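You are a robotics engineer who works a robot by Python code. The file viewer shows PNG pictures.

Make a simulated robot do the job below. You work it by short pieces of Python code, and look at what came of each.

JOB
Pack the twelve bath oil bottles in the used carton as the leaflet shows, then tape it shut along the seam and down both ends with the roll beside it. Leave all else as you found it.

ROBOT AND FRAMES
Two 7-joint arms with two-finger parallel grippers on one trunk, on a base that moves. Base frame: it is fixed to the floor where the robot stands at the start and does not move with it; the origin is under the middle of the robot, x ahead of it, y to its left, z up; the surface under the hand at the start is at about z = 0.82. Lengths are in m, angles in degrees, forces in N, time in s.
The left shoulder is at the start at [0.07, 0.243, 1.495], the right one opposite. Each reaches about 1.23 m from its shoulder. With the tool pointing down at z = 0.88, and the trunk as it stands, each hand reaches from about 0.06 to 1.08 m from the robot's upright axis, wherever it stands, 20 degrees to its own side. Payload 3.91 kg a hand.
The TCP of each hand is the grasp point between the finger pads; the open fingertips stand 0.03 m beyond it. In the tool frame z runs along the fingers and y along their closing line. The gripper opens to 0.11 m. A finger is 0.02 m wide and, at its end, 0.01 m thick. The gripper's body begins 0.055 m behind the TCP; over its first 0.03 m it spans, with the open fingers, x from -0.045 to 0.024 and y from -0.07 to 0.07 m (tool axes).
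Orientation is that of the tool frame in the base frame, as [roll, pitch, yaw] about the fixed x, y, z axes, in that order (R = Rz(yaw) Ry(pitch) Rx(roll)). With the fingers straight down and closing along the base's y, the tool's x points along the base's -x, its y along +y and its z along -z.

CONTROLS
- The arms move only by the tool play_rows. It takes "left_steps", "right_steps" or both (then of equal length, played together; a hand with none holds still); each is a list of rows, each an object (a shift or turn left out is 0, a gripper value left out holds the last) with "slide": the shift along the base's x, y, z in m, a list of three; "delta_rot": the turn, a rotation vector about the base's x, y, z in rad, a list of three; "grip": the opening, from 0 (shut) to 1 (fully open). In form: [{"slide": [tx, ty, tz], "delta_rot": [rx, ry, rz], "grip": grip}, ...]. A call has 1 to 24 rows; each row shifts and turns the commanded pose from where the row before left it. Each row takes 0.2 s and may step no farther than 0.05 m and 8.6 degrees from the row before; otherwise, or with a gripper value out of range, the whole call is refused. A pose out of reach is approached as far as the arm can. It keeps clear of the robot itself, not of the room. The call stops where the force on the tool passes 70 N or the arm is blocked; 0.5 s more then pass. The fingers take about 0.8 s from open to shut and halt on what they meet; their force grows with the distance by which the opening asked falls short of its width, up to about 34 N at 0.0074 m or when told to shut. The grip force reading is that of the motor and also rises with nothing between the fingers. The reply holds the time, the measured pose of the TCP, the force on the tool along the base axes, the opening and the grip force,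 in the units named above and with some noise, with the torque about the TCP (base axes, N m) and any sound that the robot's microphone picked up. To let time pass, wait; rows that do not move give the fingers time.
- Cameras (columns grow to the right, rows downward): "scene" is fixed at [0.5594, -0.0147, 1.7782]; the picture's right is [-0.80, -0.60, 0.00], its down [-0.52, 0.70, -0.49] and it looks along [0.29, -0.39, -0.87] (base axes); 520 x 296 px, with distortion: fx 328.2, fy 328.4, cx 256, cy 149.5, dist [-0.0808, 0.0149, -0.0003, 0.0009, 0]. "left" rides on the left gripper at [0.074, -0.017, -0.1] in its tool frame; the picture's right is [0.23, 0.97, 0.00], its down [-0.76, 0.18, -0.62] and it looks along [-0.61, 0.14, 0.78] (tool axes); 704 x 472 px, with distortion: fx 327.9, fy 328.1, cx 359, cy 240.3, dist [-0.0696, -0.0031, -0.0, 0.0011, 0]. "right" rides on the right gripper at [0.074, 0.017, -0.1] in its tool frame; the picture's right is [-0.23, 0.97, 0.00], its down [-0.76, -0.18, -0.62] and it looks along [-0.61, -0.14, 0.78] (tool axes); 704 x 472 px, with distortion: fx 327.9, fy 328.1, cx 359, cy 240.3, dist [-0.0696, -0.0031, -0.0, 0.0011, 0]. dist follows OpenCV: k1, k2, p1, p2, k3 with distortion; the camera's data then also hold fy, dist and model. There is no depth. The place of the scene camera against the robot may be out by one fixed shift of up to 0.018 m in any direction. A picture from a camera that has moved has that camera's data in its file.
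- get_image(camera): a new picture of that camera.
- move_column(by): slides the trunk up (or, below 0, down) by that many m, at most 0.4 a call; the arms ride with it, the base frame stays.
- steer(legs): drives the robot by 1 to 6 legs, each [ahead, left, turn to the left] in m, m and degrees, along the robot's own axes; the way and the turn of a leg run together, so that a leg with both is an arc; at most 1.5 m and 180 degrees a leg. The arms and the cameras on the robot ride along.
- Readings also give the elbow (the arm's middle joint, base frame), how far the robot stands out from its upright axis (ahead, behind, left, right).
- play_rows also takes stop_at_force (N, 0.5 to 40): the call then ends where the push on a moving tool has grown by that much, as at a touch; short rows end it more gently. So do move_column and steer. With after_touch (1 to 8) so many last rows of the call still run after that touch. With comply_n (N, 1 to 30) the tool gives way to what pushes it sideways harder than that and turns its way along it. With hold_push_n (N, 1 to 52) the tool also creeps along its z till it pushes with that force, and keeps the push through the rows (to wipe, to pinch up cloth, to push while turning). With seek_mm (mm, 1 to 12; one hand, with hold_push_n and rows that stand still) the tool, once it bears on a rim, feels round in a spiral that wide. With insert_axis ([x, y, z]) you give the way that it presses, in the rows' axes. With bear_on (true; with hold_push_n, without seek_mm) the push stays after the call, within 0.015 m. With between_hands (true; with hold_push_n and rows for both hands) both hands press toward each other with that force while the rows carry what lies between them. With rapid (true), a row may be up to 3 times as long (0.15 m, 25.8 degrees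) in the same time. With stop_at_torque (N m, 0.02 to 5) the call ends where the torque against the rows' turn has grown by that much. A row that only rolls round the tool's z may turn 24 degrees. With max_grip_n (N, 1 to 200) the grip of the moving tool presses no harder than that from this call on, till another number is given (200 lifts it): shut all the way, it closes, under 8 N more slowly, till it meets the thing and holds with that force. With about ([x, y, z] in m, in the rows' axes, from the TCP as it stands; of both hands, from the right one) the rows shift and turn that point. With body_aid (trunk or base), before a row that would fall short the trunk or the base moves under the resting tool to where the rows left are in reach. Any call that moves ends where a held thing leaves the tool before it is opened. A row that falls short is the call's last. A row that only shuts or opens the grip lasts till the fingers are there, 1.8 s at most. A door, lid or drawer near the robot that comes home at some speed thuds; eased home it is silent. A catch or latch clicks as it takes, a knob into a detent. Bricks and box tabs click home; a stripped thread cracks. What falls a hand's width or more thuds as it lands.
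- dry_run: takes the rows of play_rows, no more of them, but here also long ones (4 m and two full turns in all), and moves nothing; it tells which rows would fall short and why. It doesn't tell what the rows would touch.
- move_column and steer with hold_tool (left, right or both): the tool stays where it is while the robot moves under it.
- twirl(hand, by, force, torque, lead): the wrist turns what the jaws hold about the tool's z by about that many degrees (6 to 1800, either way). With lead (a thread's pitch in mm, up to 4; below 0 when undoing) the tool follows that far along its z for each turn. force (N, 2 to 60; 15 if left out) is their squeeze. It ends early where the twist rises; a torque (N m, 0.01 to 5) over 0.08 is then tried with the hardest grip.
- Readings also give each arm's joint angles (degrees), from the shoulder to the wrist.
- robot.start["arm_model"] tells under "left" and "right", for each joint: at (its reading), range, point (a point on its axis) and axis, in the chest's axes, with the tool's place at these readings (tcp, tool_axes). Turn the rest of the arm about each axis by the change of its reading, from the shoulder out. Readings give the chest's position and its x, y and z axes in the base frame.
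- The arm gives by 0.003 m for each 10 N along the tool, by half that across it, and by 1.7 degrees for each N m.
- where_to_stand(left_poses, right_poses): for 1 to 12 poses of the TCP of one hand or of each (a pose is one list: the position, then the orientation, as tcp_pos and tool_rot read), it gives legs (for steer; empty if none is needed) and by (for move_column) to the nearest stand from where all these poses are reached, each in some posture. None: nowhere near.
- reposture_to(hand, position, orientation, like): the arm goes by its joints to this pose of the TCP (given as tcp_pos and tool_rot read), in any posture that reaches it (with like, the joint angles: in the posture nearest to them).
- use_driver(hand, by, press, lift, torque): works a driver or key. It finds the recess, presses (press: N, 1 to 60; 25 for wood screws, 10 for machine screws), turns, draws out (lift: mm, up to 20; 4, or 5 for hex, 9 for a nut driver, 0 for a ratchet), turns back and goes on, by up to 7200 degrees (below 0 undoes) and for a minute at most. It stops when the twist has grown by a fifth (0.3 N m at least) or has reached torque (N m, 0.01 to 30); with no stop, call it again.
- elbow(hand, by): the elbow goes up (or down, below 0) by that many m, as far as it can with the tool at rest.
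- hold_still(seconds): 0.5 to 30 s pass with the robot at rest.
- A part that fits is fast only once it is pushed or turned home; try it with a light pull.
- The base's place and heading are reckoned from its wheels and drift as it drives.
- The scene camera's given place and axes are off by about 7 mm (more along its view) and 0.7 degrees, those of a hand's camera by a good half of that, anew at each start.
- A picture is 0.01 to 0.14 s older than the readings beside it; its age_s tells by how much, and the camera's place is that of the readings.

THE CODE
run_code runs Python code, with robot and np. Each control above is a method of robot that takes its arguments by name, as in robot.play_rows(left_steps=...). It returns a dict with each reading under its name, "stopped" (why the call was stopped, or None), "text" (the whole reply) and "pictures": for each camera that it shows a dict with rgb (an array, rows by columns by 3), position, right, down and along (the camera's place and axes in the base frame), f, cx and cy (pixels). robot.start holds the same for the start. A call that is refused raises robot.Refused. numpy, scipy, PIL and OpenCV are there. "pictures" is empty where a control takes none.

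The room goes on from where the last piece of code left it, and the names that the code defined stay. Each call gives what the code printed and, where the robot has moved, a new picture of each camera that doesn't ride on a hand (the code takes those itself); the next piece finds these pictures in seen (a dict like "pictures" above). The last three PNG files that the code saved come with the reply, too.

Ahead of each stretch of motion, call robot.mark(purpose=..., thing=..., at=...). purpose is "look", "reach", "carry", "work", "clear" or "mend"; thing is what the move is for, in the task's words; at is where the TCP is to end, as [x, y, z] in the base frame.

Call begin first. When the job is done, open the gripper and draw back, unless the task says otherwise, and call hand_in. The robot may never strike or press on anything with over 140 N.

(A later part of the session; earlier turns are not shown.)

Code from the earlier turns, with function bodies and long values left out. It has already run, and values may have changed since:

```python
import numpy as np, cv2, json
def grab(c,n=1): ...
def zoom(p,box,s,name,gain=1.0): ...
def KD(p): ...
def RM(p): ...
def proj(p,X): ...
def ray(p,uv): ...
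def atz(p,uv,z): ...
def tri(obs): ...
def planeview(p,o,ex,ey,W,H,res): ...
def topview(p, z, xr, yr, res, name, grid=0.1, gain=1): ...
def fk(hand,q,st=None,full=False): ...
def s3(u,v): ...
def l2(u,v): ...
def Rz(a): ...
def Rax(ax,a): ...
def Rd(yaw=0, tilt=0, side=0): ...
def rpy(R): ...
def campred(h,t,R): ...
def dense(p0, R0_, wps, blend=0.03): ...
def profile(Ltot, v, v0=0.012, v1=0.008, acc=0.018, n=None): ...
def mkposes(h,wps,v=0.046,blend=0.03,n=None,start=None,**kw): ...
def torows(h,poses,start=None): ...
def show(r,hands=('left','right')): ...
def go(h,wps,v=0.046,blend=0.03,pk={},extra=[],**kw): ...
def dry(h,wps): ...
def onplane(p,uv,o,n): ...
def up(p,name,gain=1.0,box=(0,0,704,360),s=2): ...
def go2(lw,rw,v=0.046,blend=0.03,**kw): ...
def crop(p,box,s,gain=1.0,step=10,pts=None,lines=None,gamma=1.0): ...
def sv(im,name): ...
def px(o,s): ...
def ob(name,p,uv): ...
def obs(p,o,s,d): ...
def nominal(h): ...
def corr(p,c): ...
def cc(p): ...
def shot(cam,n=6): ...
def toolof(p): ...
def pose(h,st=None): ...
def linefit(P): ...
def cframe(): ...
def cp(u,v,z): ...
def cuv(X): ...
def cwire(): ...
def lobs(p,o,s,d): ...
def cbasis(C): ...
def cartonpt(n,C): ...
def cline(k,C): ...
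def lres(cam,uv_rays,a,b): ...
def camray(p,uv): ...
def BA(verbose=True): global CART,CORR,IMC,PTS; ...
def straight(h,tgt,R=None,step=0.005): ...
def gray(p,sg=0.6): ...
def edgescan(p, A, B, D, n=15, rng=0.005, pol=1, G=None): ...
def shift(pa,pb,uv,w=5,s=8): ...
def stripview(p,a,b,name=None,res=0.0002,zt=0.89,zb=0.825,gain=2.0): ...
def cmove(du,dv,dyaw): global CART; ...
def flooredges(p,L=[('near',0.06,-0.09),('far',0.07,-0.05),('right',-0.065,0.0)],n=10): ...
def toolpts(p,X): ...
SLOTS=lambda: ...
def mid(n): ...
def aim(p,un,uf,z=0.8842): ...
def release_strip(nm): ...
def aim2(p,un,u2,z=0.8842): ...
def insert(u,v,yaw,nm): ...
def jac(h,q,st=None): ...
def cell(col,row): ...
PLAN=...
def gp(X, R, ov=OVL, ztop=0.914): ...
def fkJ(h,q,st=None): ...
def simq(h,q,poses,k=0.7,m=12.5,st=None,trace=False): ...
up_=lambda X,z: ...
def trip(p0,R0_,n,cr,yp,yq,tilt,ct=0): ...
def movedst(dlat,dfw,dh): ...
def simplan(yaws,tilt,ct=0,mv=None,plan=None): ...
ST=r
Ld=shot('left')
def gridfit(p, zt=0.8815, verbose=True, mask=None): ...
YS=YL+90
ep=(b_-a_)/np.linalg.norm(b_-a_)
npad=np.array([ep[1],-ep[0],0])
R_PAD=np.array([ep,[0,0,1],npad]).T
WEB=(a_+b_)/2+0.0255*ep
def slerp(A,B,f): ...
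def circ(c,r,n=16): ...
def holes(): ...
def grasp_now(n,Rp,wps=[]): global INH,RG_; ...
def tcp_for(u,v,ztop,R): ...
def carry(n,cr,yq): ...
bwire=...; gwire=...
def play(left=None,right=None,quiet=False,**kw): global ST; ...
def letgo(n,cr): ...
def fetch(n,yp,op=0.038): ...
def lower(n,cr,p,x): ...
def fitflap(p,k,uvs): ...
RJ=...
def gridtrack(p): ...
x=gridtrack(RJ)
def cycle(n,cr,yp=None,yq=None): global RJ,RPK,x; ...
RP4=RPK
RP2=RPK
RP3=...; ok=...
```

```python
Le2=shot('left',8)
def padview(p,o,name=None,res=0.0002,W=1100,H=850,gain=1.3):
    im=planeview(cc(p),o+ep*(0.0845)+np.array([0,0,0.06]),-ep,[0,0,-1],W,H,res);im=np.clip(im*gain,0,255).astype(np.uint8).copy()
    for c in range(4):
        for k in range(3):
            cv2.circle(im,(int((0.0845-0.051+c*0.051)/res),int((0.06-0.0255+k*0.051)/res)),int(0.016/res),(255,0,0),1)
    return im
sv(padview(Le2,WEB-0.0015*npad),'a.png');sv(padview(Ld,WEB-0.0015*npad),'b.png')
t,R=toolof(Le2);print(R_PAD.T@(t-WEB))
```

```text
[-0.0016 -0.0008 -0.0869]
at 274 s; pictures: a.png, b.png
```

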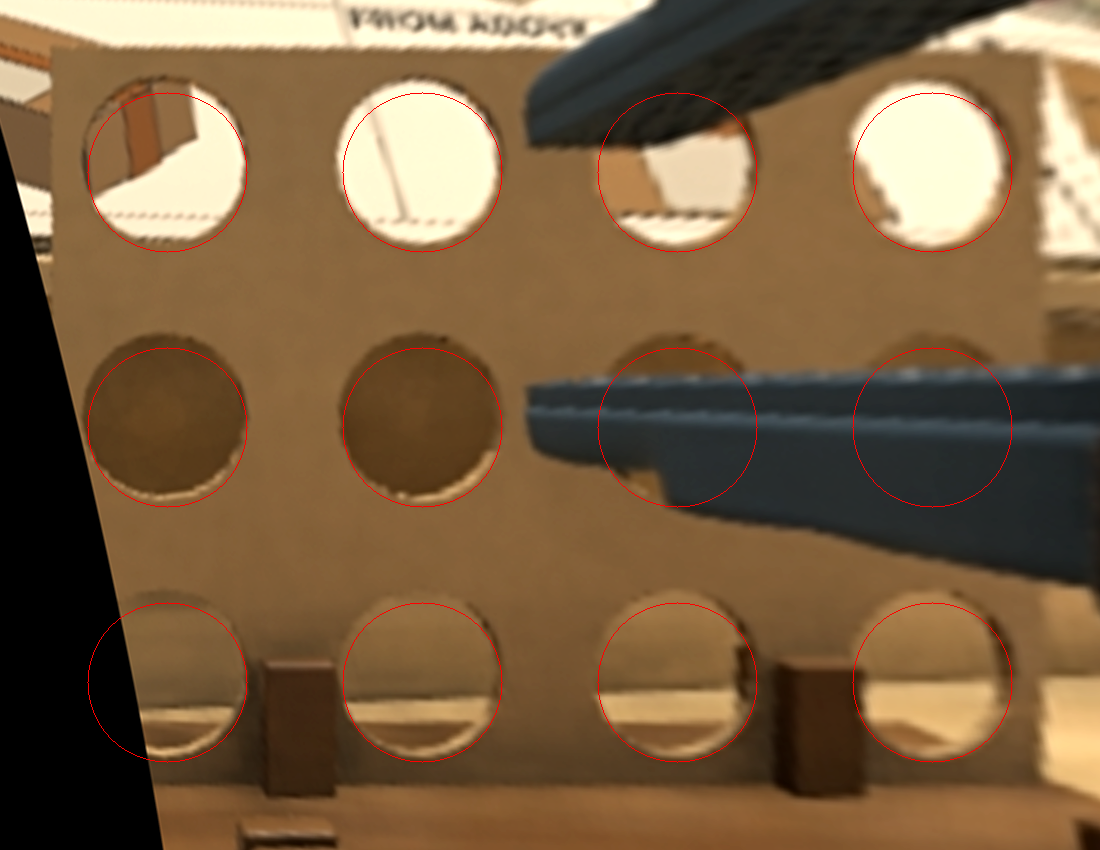

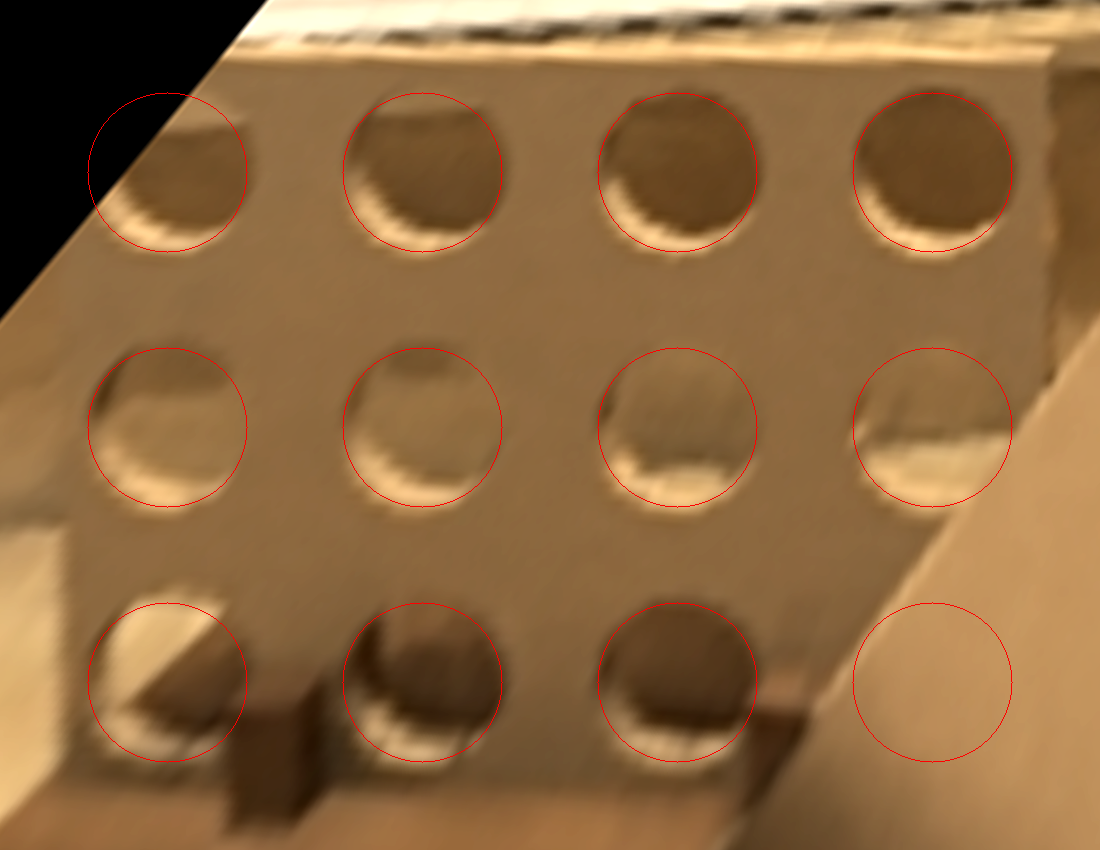

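```python
WEB=WEB+np.array([0,0,0.0019])-0.0022*npad+0.0012*ep
YL=cframe()[3]-180;YS=YL+90
p,R=pose('right');RE_=Rd(YL+180,25)
RW=cp(-0.205,0,1.02)-0.03*RE_[:,2]
robot.mark(purpose='reach',thing='neck pad',at=list(WEB-0.0235*npad))
r=go2([(WEB-0.04*npad,R_PAD,0.038)],[(up_(p,0.97),R),(up_(p,1.035),R,0.0),(RW,RE_)],blend=0.03)
Lf=shot('left');RL=shot('right');S10=shot('scene');print(R_PAD.T@(toolof(Lf)[0]-WEB))
def holes(): return [[WEB+(c*0.0505-0.101)*ep+[0,0,dz]+0.0166*(np.cos(a)*ep+np.sin(a)*np.array([0,0,1]))-0.0015*npad for a in np.linspace(0,2*np.pi,17)] for c in range(4) for dz in(0.02525,-0.02525,-0.07575)]
sv(crop(cc(Lf),(150,0,600,330),3,1.2,lines=holes()),'a.png')
sv(crop(cc(S10),(175,115,335,250),8,1.3,lines=cwire()),'b.png')
sv(crop(cc(RL),(100,0,604,330),2.7,1.3,lines=cwire()),'c.png')
```

```text
t 276.8 stopped: None
  left [0.9569, 0.0013, 0.9279] [90.0, 0.2, 72.1] F [-0.6, 0.3, -0.2] T [0.0, 0.0, 0.01] w 0.0378 0.1 q [60.1, 35.4, -117.8, 97.3, -35.8, -93.2, 37.5] elb [0.8863, 0.4348, 1.2529] lat 0.622
  right [0.6806, -0.4619, 1.0474] [-179.8, 25.0, -114.6] F [-0.3, -0.4, 0.2] T [0.01, 0.05, 0.01] w 0.0 26.8 q [43.2, 57.1, -56.3, 98.2, 87.8, -73.9, -65.1] elb [0.1399, -0.5307, 1.2776] lat -0.486
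   ["left joints allow a turn about the tool's z of: [230.0, -150.0]", "right joints allow a turn about the tool's z of: [230.0, -100.0]", 'stops so far: 1']
[-0.002   0.0021 -0.0409]
at 277 s; pictures: scene, a.png, b.png, c.png
```

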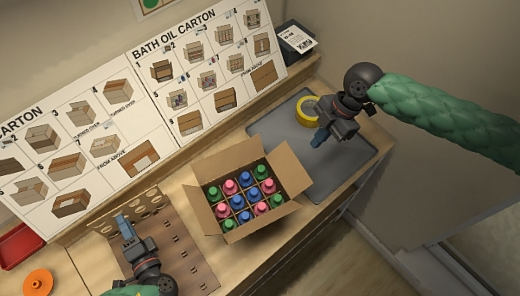

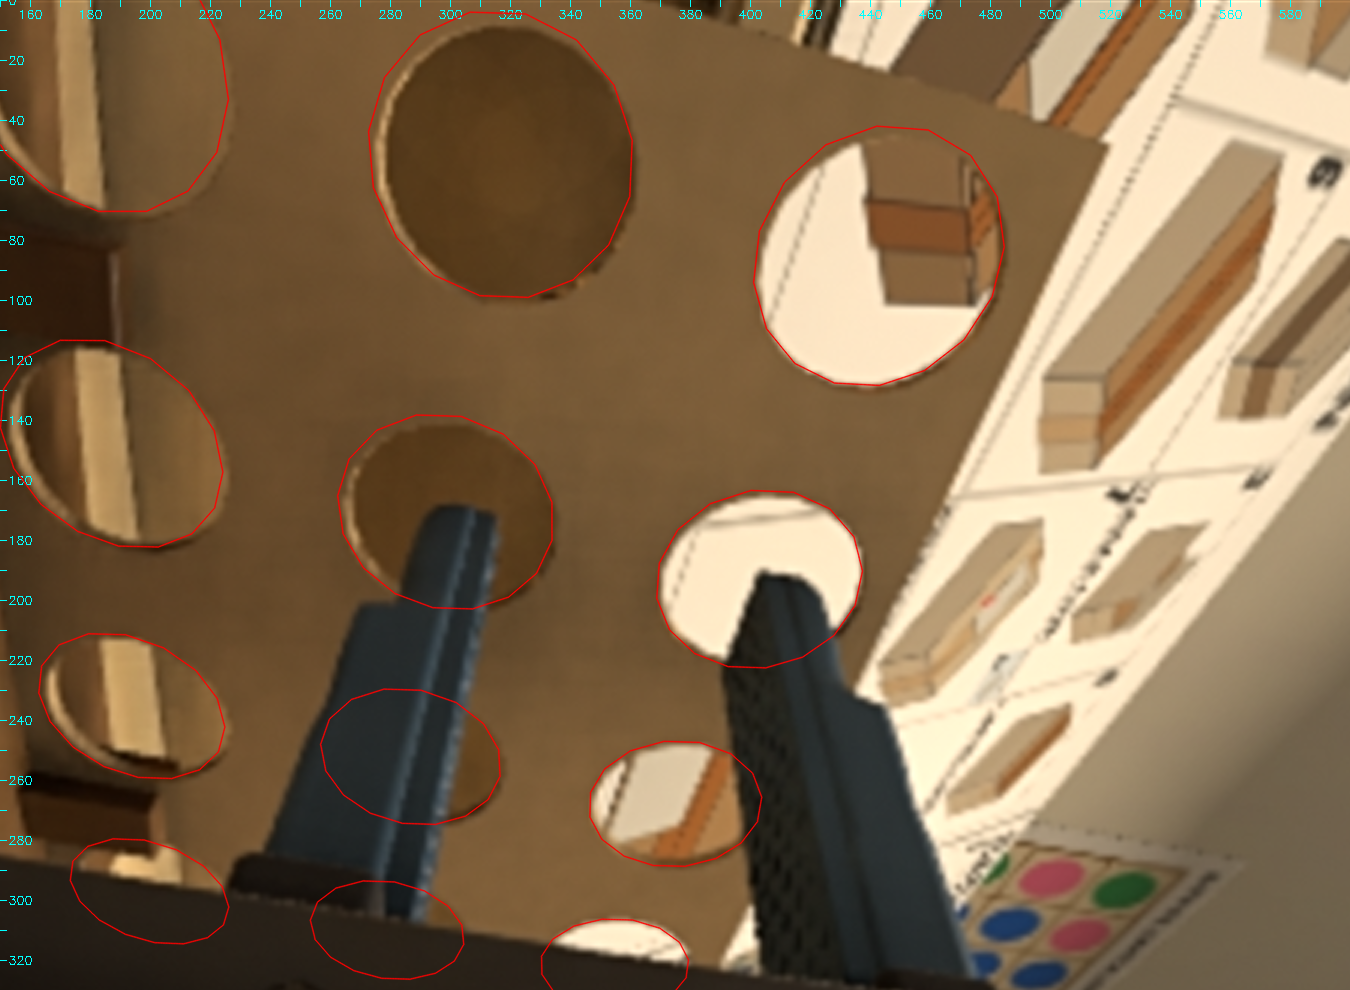

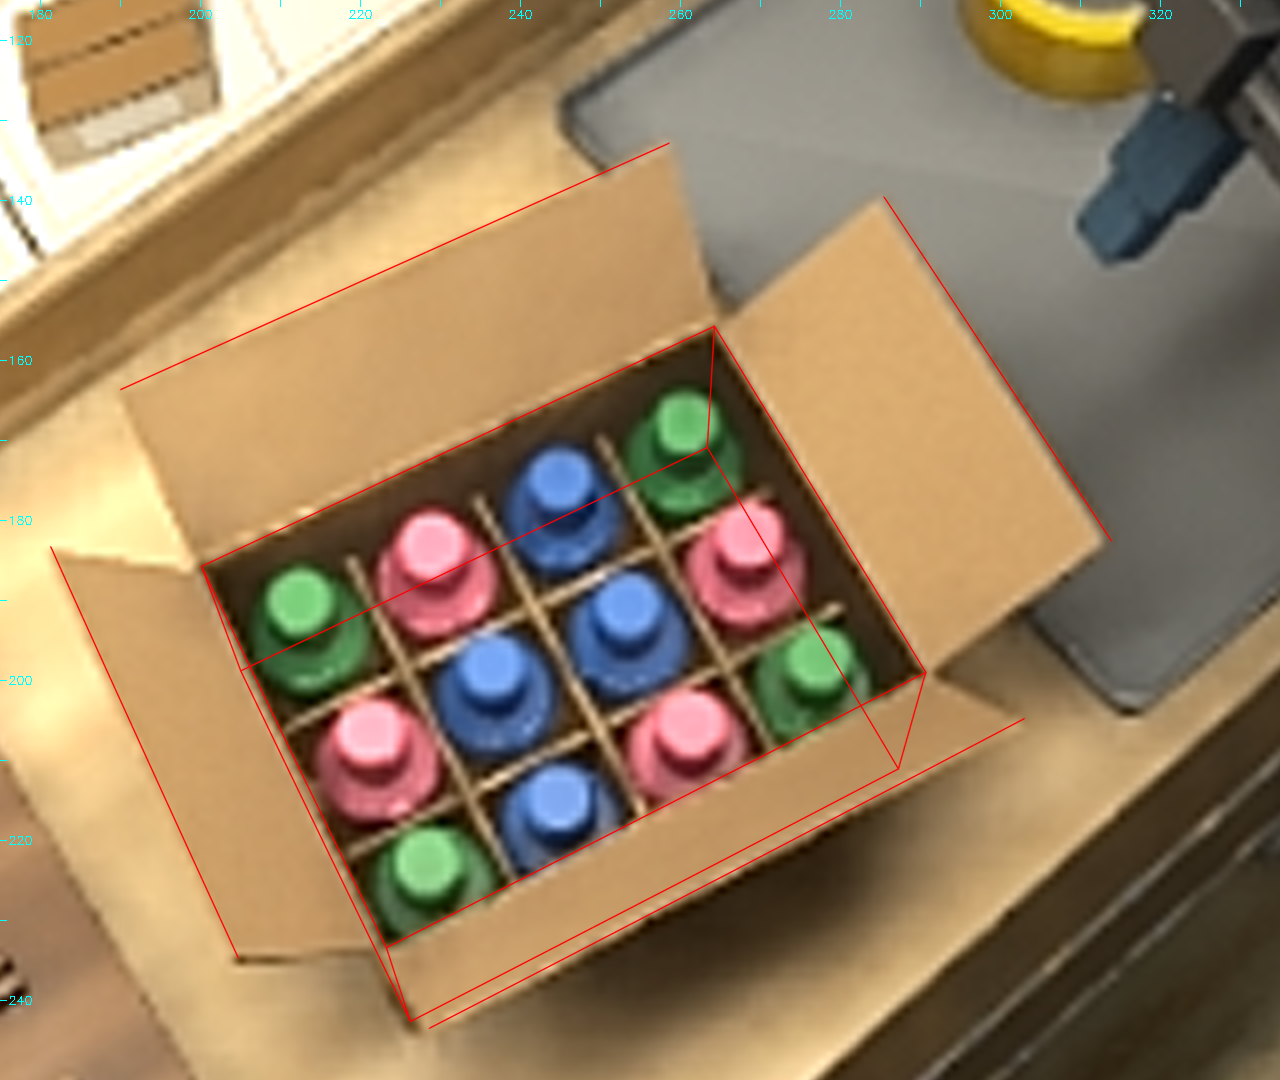

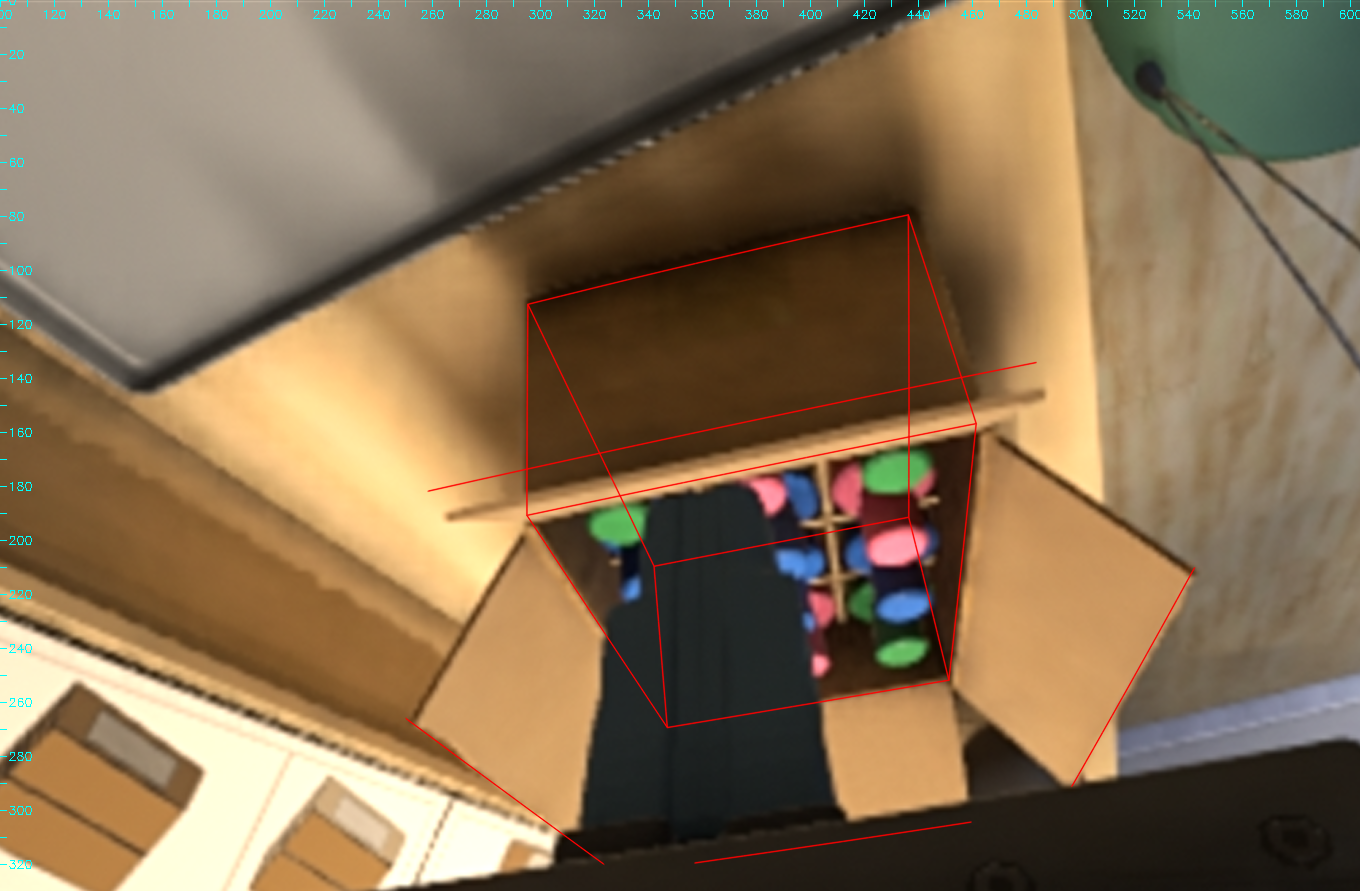

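```python
WEB=WEB-0.0006*ep+[0,0,0.0003]
r=play(left=straight('left',WEB-0.0235*npad,R_PAD,0.0045),stop_at_force=3)
print(R_PAD.T@(pose('left')[0]-WEB))
if not r['stopped']:
    r=play(left=[{'grip':0.0}])
Lg=shot('left');GPAD=pose('left');print(R_PAD.T@(GPAD[0]-WEB))
sv(crop(cc(Lg),(100,0,650,330),2.4,1.2,lines=holes()),'a.png')
```

```text
t 278.1 stopped: None
  left [0.9743, -0.0005, 0.9267] [89.8, -0.3, 72.1] F [-0.5, 0.4, -0.4] T [0.0, 0.01, -0.05] w 0.0378 0.1 q [60.2, 35.3, -117.4, 95.5, -35.7, -91.7, 37.6] elb [0.8835, 0.432, 1.256] lat 0.618
   ["left joints allow a turn about the tool's z of: [230.0, -150.0]", 'stops so far: 1']
[ 0.002   0.0001 -0.0232]
t 278.9 stopped: None
  left [0.9737, -0.0017, 0.9273] [89.7, -0.3, 72.1] F [-0.5, -0.2, 2.6] T [-0.02, -0.05, -0.01] w 0.017 33.5 q [60.2, 35.3, -117.3, 95.4, -35.7, -91.7, 37.6] elb [0.8857, 0.4318, 1.2539] lat 0.619
   ["left joints allow a turn about the tool's z of: [230.0, -150.0]", 'stops so far: 1']
[ 0.0008  0.0004 -0.023 ]
at 279 s; pictures: scene, a.png
```

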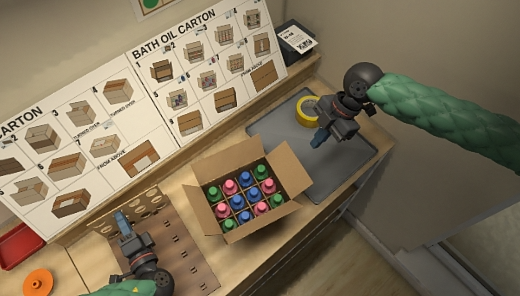

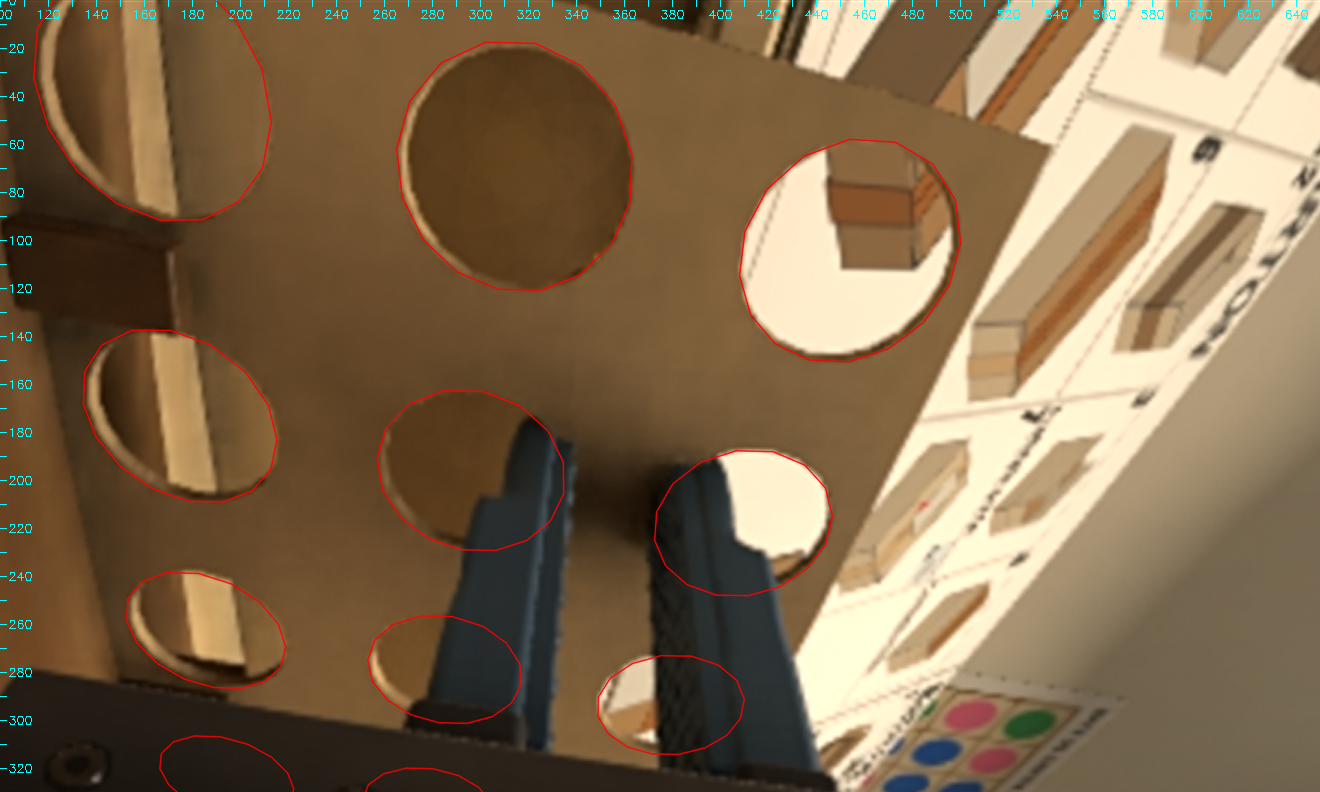

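```python
robot.mark(purpose='carry',thing='neck pad',at=list(cp(0.0255,0.0255,0.947)))
p,R=GPAD;PH=R.T@(WEB-p);print(PH)
r=go('left',[(p+[0,0,0.05],R)],v=0.02,pk=dict(v0=0.004,acc=0.005,v1=0.012))
Lh=shot('left')
def holesT(p,PH,Rr=np.eye(3)):
    t,R=toolof(p)
    return [[t+R@(PH+Rr@np.array([c*0.0505-0.101+0.0166*np.cos(a),dz+0.0166*np.sin(a),-0.0015])) for a in np.linspace(0,2*np.pi,17)] for c in range(4) for dz in(0.02525,-0.02525,-0.07575)]
sv(crop(cc(Lh),(100,0,650,330),2.4,1.2,lines=holesT(Lh,PH)),'a.png')
```

```text
[-0.0008 -0.0005  0.023 ]
t 280.3 stopped: None
  left [0.9729, -0.0013, 0.9757] [89.7, -0.5, 72.0] F [0.4, -0.7, 0.0] T [0.0, 0.01, 0.0] w 0.017 34.3 q [63.1, 37.8, -116.4, 101.3, -34.5, -92.2, 34.1] elb [0.8961, 0.4474, 1.2806] lat 0.636
   ["left joints allow a turn about the tool's z of: [220.0, -160.0]", 'stops so far: 1']
at 280 s; pictures: scene, a.png
```

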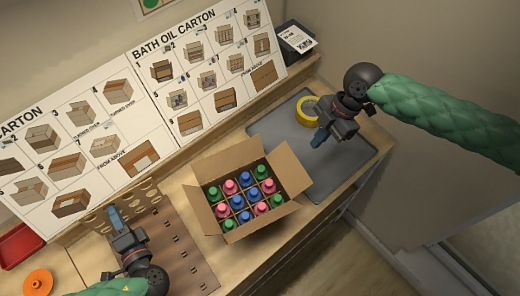

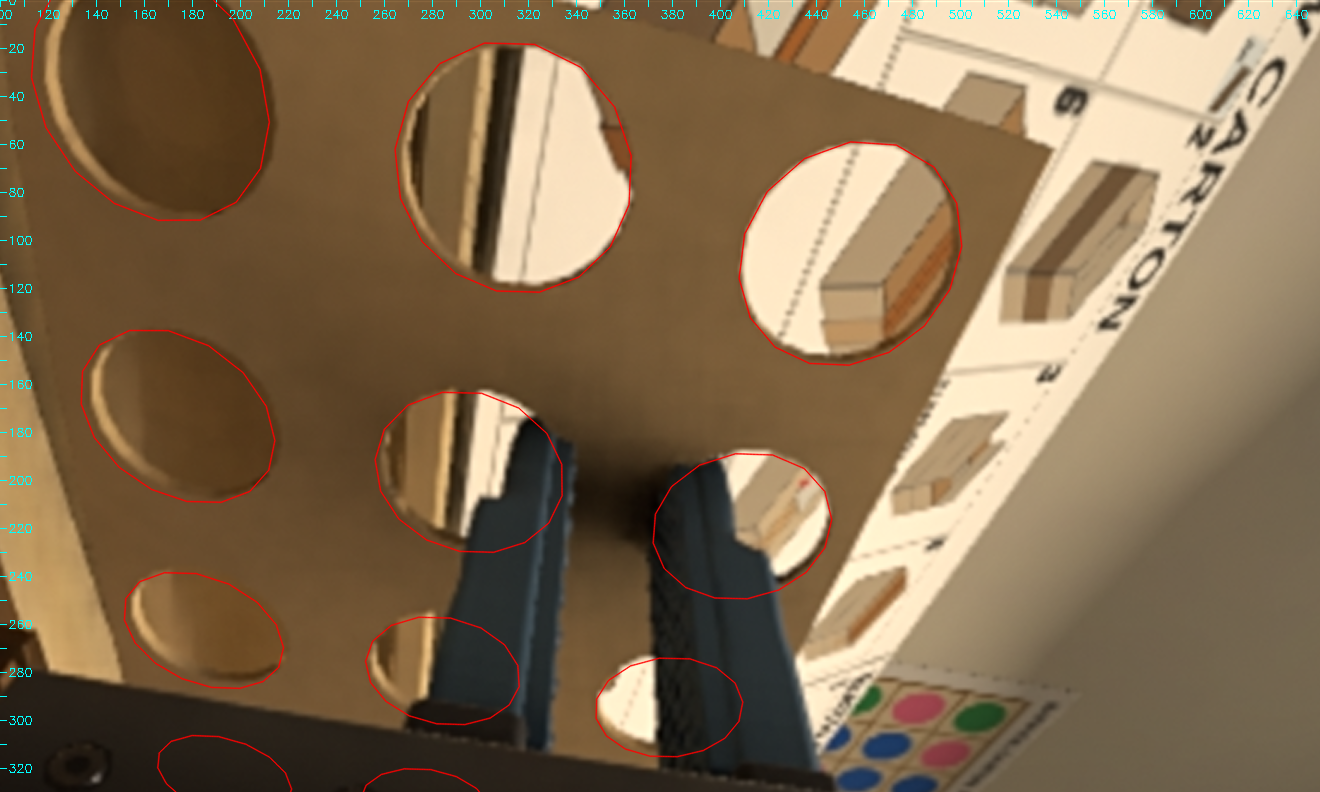

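```python
PC=PH+np.array([-0.02525,-0.02525,0]);Rf=Rd(YL);p,R=pose('left')
tp=lambda u,v,z:cp(u,v,z)-Rf@PC
lw=[(up_(p-0.035*npad,1.06),slerp(R,Rf,0.45)),(tp(0.12,0.01,1.045),slerp(R,Rf,0.9)),(tp(0.0,0,1.035),Rf),(tp(0,0,0.946),Rf)]
ps=mkposes('left',lw,v=0.035,blend=0.04)
cor=np.array([[a,b,0] for a in np.linspace(-0.098,0.098,9) for b in np.linspace(-0.073,0.073,5)])+PC
for (P_,R_,_),(qq,e) in list(zip(ps,simq('left',ST['left_joint angles'],ps,1,12.5,trace=True)))[::2]:
    X=cuv(cor@R_.T+P_);ins=(np.abs(X[:,0])<0.15)&(np.abs(X[:,1])<0.125)
    print(qq.round(),e.round(2),'lowest over carton',X[ins,2].min().round(3) if ins.any() else None)
dry('left',lw)
```

```text
[  64.   38. -116.  103.  -32.  -91.   33.] [0.9  0.45 1.28] lowest over carton None
[  66.   41. -114.  109.  -21.  -86.   28.] [0.91 0.47 1.31] lowest over carton None
[  70.   44. -112.  115.   -8.  -82.   22.] [0.91 0.49 1.34] lowest over carton None
[  73.   45. -110.  118.    7.  -78.   16.] [0.92 0.5  1.37] lowest over carton None
[  76.   43. -108.  117.   24.  -76.   10.] [0.93 0.48 1.38] lowest over carton None
[  77.   38. -105.  113.   40.  -75.    5.] [0.93 0.43 1.39] lowest over carton 0.991
[  78.   33. -102.  108.   55.  -75.   -1.] [0.94 0.38 1.39] lowest over carton 1.011
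[  77.   27. -100.  101.   67.  -77.   -6.] [0.93 0.33 1.38] lowest over carton 1.028
[ 76.  20. -98.  95.  73. -78.  -7.] [0.92 0.26 1.37] lowest over carton 1.033
[ 74.  16. -99.  89.  74. -77.  -9.] [0.9  0.23 1.34] lowest over carton 1.005
[  71.   15. -100.   86.   72.  -74.  -10.] [0.89 0.22 1.32] lowest over carton 0.954
every row is in reach
at 280 s; pictures: scene
```

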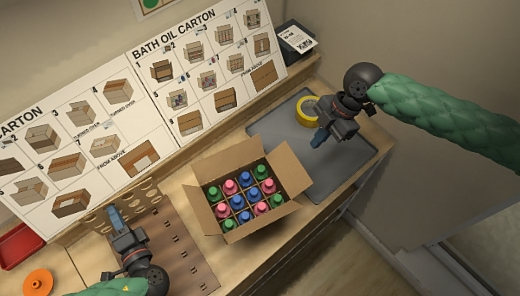

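```python
lw=[(up_(p-0.035*npad,1.085),slerp(R,Rf,0.52)),(tp(0.13,0.01,1.055),slerp(R,Rf,0.95)),(tp(0.0,0,1.04),Rf),(tp(0,0,0.946),Rf)]
ps=mkposes('left',lw,v=0.035,blend=0.04);low=[]
for P_,R_,_ in ps:
    X=cuv(cor@R_.T+P_);ins=(np.abs(X[:,0])<0.15)&(np.abs(X[:,1])<0.125);low.append(round(float(X[ins,2].min()),3) if ins.any() else None)
print(low)
r=play(left=torows('left',ps))
Li=shot('left');RM_=shot('right');S11=shot('scene');t,R=toolof(Li);print(cuv(t+R@PC),rpy(R),YL+180)
def padwire(p):
    t,R=toolof(p);return [([t+R@(PC+[a,b,-0.0015]) for a,b in[(0.098,0.0728),(0.098,-0.0728),(-0.098,-0.0728),(-0.098,0.0728),(0.098,0.0728)]],(0,255,0))]
sv(crop(cc(Li),(50,0,650,330),2.3,1.3,lines=holesT(Li,PH)+cwire()+padwire(Li)),'a.png')
sv(crop(cc(RM_),(240,100,560,330),4,1.4,lines=cwire()+padwire(Li)),'b.png')
sv(crop(cc(S11),(175,115,335,250),8,1.3,lines=cwire()+padwire(Li)),'c.png')
```

```text
[None, None, None, None, None, None, None, None, None, None, 1.011, 1.018, 1.027, 1.035, 1.043, 1.045, 1.044, 1.042, 1.031, 1.006, 0.974, 0.954, 0.946]
t 285.5 stopped: None
  left [0.8076, -0.252, 0.9698] [-179.7, 0.2, 65.2] F [-0.6, 0.0, 0.1] T [0.03, 0.0, 0.02] w 0.017 33.7 q [72.4, 15.3, -102.5, 86.0, 73.4, -71.8, -9.3] elb [0.892, 0.2227, 1.3311] lat 0.416
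   ["left joints allow a turn about the tool's z of: [160.0, -190.0]", 'stops so far: 1']
[-0.0006  0.0006  0.9468] [-179.6526    0.2846   65.271 ] 65.05565626329428
at 286 s; pictures: scene, a.png, b.png, c.png
```

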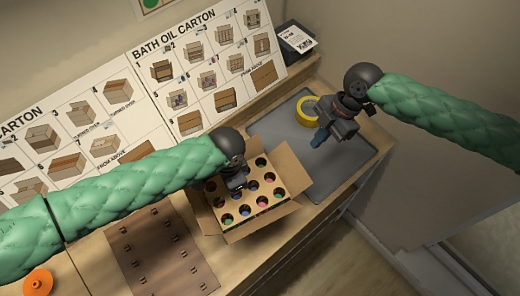

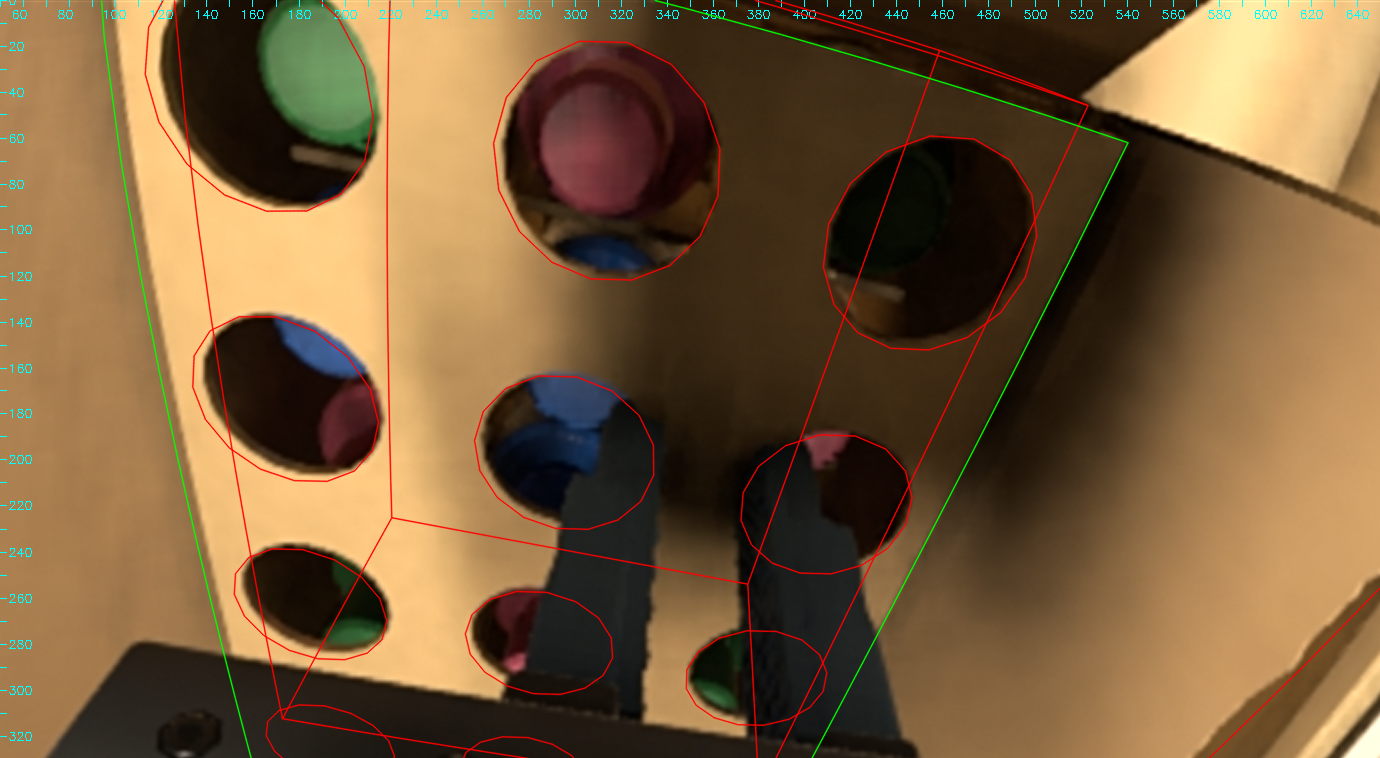

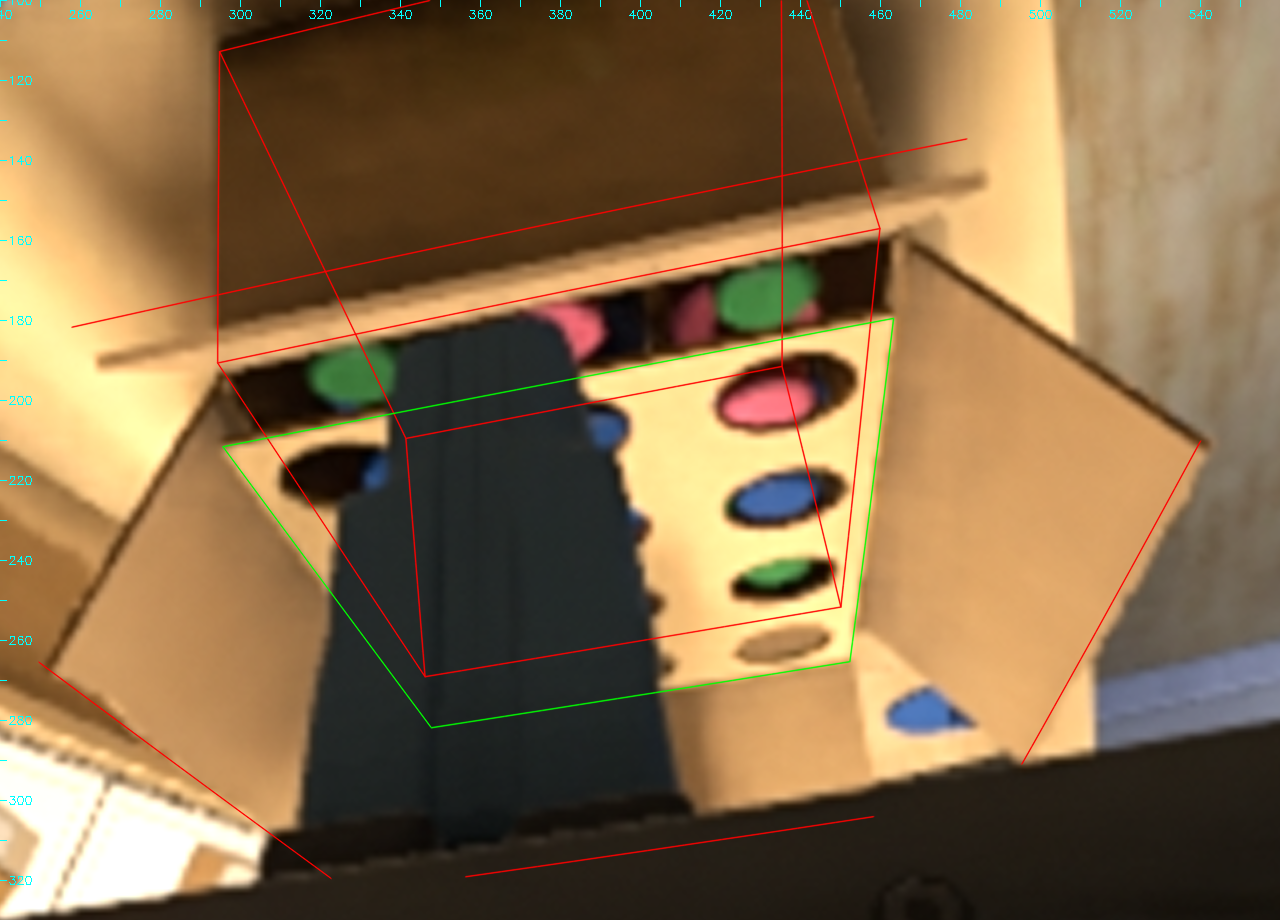

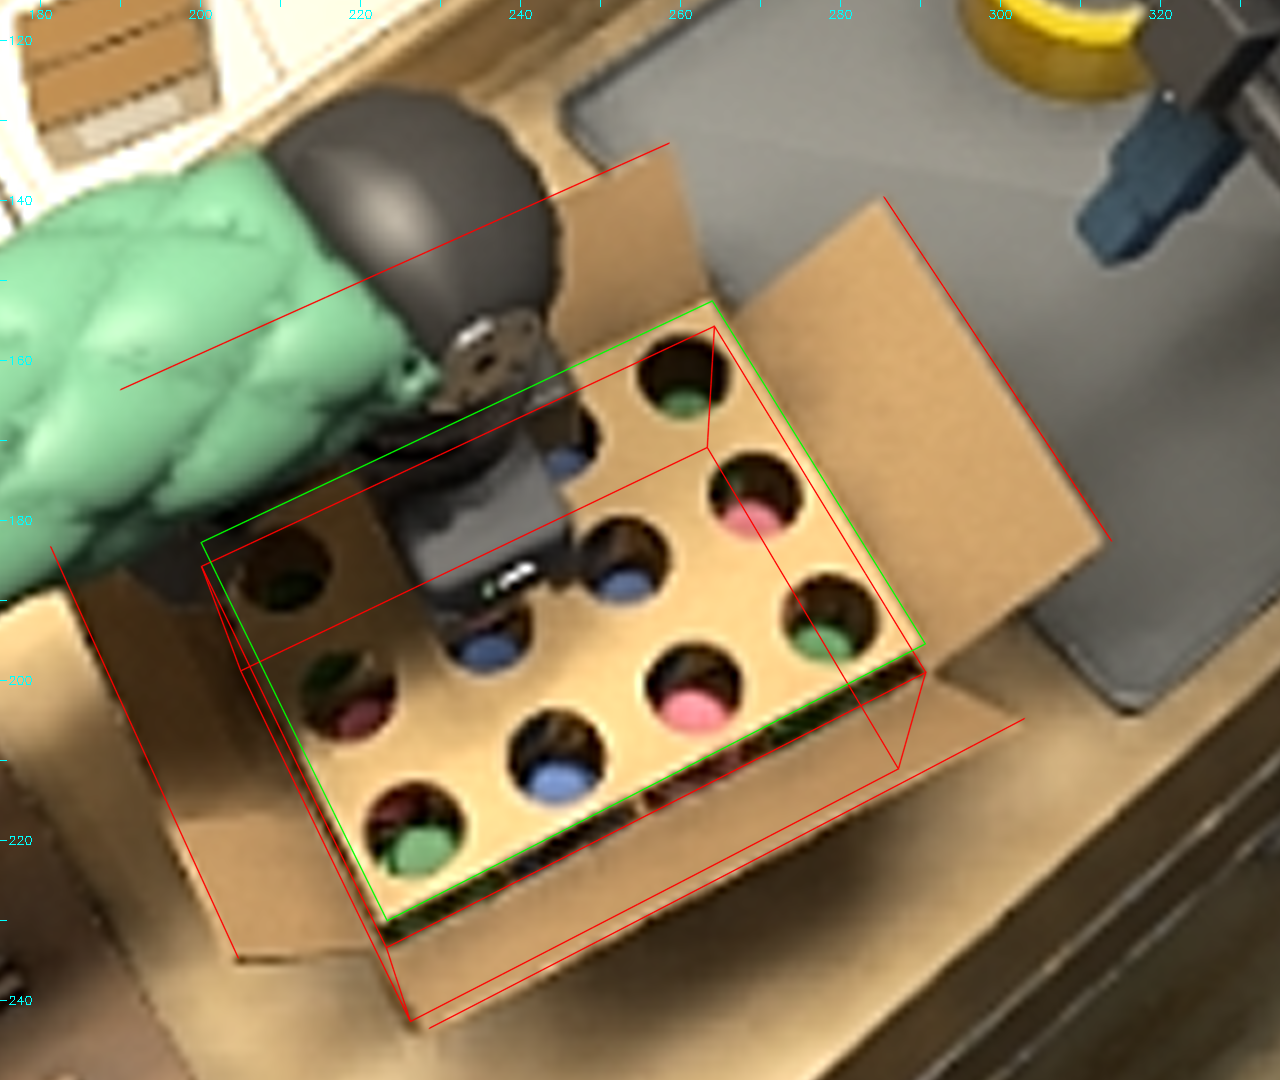

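```python
f=px((50,0),2.3);q=cc(Li)
print('pink',cuv(atz(q,[f(598,148)],0.915)),'green near',cuv(atz(q,[f(318,62)],0.915)),'green far',cuv(atz(q,[f(885,212)],0.915)),'rim corner',cuv(atz(q,[f(1083,96)],0.926)))
f=px((175,115),8);q=cc(S10)
caps=[(299,599),(433,545),(560,478),(686,421),(372,732),(493,663),(627,603),(750,530),(426,859),(560,797),(692,722),(819,657)]
Cc=cuv(atz(q,[f(*c) for c in caps],0.915))[:,:2]-np.array([cell(c,r_) for r_ in range(3) for c in range(4)]);print((Cc*1000).round(1).tolist(),Cc.mean(0))
f=px((240,100),4);q=cc(RM_)
print('rim R',cuv(atz(q,[f(222,373),f(893,238)],0.925)),'pad',cuv(atz(q,[f(226,445),f(893,316)],0.947)))
```

```text
pink [[ 0.0709 -0.0045  0.915 ]] green near [[ 0.0747 -0.0555  0.915 ]] green far [[0.0727 0.0509 0.915 ]] rim corner [[0.1012 0.0732 0.926 ]]
[[-1.6, 1.7], [-0.7, -1.6], [-0.8, 0.7], [0.0, -0.3], [-3.6, -2.7], [0.1, 0.4], [0.2, -1.4], [0.2, 2.8], [-0.8, 0.1], [1.3, -1.5], [0.8, 1.1], [2.2, 1.3]] [-0.0002  0.0001]
rim R [[-0.0938  0.0756  0.925 ]
 [-0.0937 -0.0781  0.925 ]] pad [[-0.0966  0.0736  0.947 ]
 [-0.0964 -0.0725  0.947 ]]
at 286 s; pictures: none, as the robot has not moved
```

```python
o,U,Vv,_=cframe()
rows=[{'slide':list(-0.0002*U-0.002*Vv+[0,0,-0.003])}]+[{'slide':[0,0,-0.004]} for i in range(7)]
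r=play(left=rows,stop_at_force=3)
Lj=shot('left');RN=shot('right');t,R=toolof(Lj);print(cuv(t+R@PC))
sv(crop(cc(Lj),(50,0,650,330),2.3,1.3,lines=holesT(Lj,PH)+padwire(Lj)),'a.png')
sv(crop(cc(RN),(240,100,560,330),4,1.4,lines=padwire(Lj)),'b.png')
```

```text
t 287.4 stopped: stopped in row 7 (left hand): the force on the tool changed by as much as was asked; the commanded pose now lies on the row's line, as far along as the tool got
  left [0.8036, -0.2516, 0.951] [-179.7, 0.2, 65.1] F [0.8, 0.3, -0.2] T [0.01, 0.01, -0.01] w 0.017 34.5 q [71.1, 14.9, -102.7, 84.9, 72.4, -71.1, -9.6] elb [0.8901, 0.2209, 1.3173] lat 0.414
   ["left joints allow a turn about the tool's z of: [160.0, -220.0]", 'stops so far: 1', "stopped in row 7 (left hand): the force on the tool changed by as much as was asked; the commanded pose now lies on the row's line, as far along as the tool got"]
[-0.0016 -0.0012  0.9286]
at 287 s; pictures: scene, a.png, b.png
```

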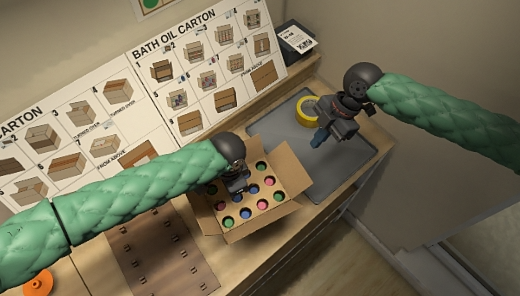

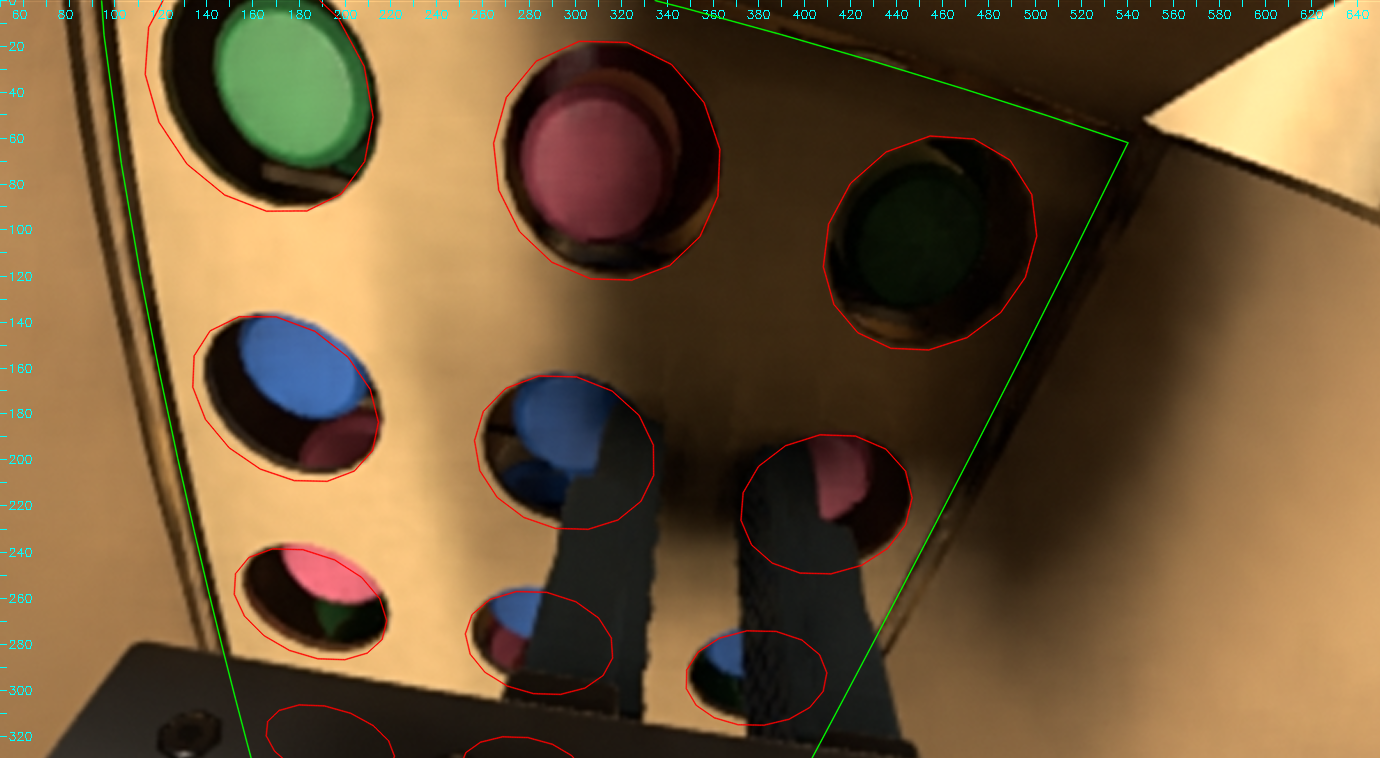

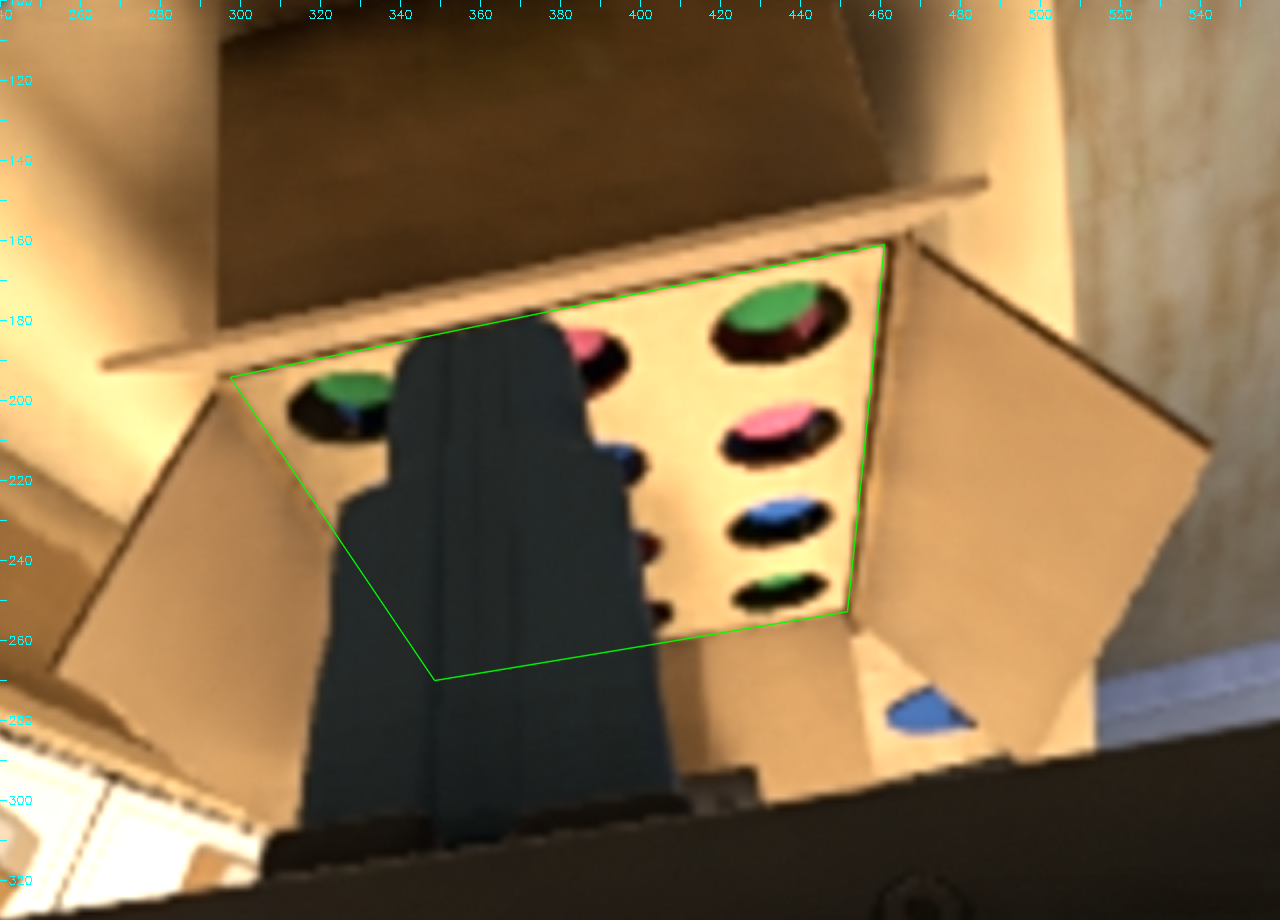

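```python
robot.mark(purpose='clear',thing='neck pad',at=ST['left_tcp_pos'])
r=play(left=[{'grip':0.033/0.11},{},{}])
Lk=shot('left');RO=shot('right');S12=shot('scene')
sv(crop(cc(Lk),(50,0,650,330),2.3,1.5),'a.png')
sv(crop(cc(RO),(240,100,560,330),4,1.4),'b.png')
sv(crop(cc(S12),(175,115,335,250),8,1.3),'c.png')
```

```text
t 288.4 stopped: None
  left [0.8047, -0.2522, 0.952] [-179.7, 0.2, 65.1] F [0.1, 0.4, 0.3] T [0.02, 0.04, -0.03] w 0.0328 0.1 q [71.2, 14.9, -102.6, 84.9, 72.5, -71.2, -9.6] elb [0.8864, 0.2229, 1.3132] lat 0.415
   ["left joints allow a turn about the tool's z of: [160.0, -220.0]", 'stops so far: 1']
at 288 s; pictures: scene, a.png, b.png, c.png
```

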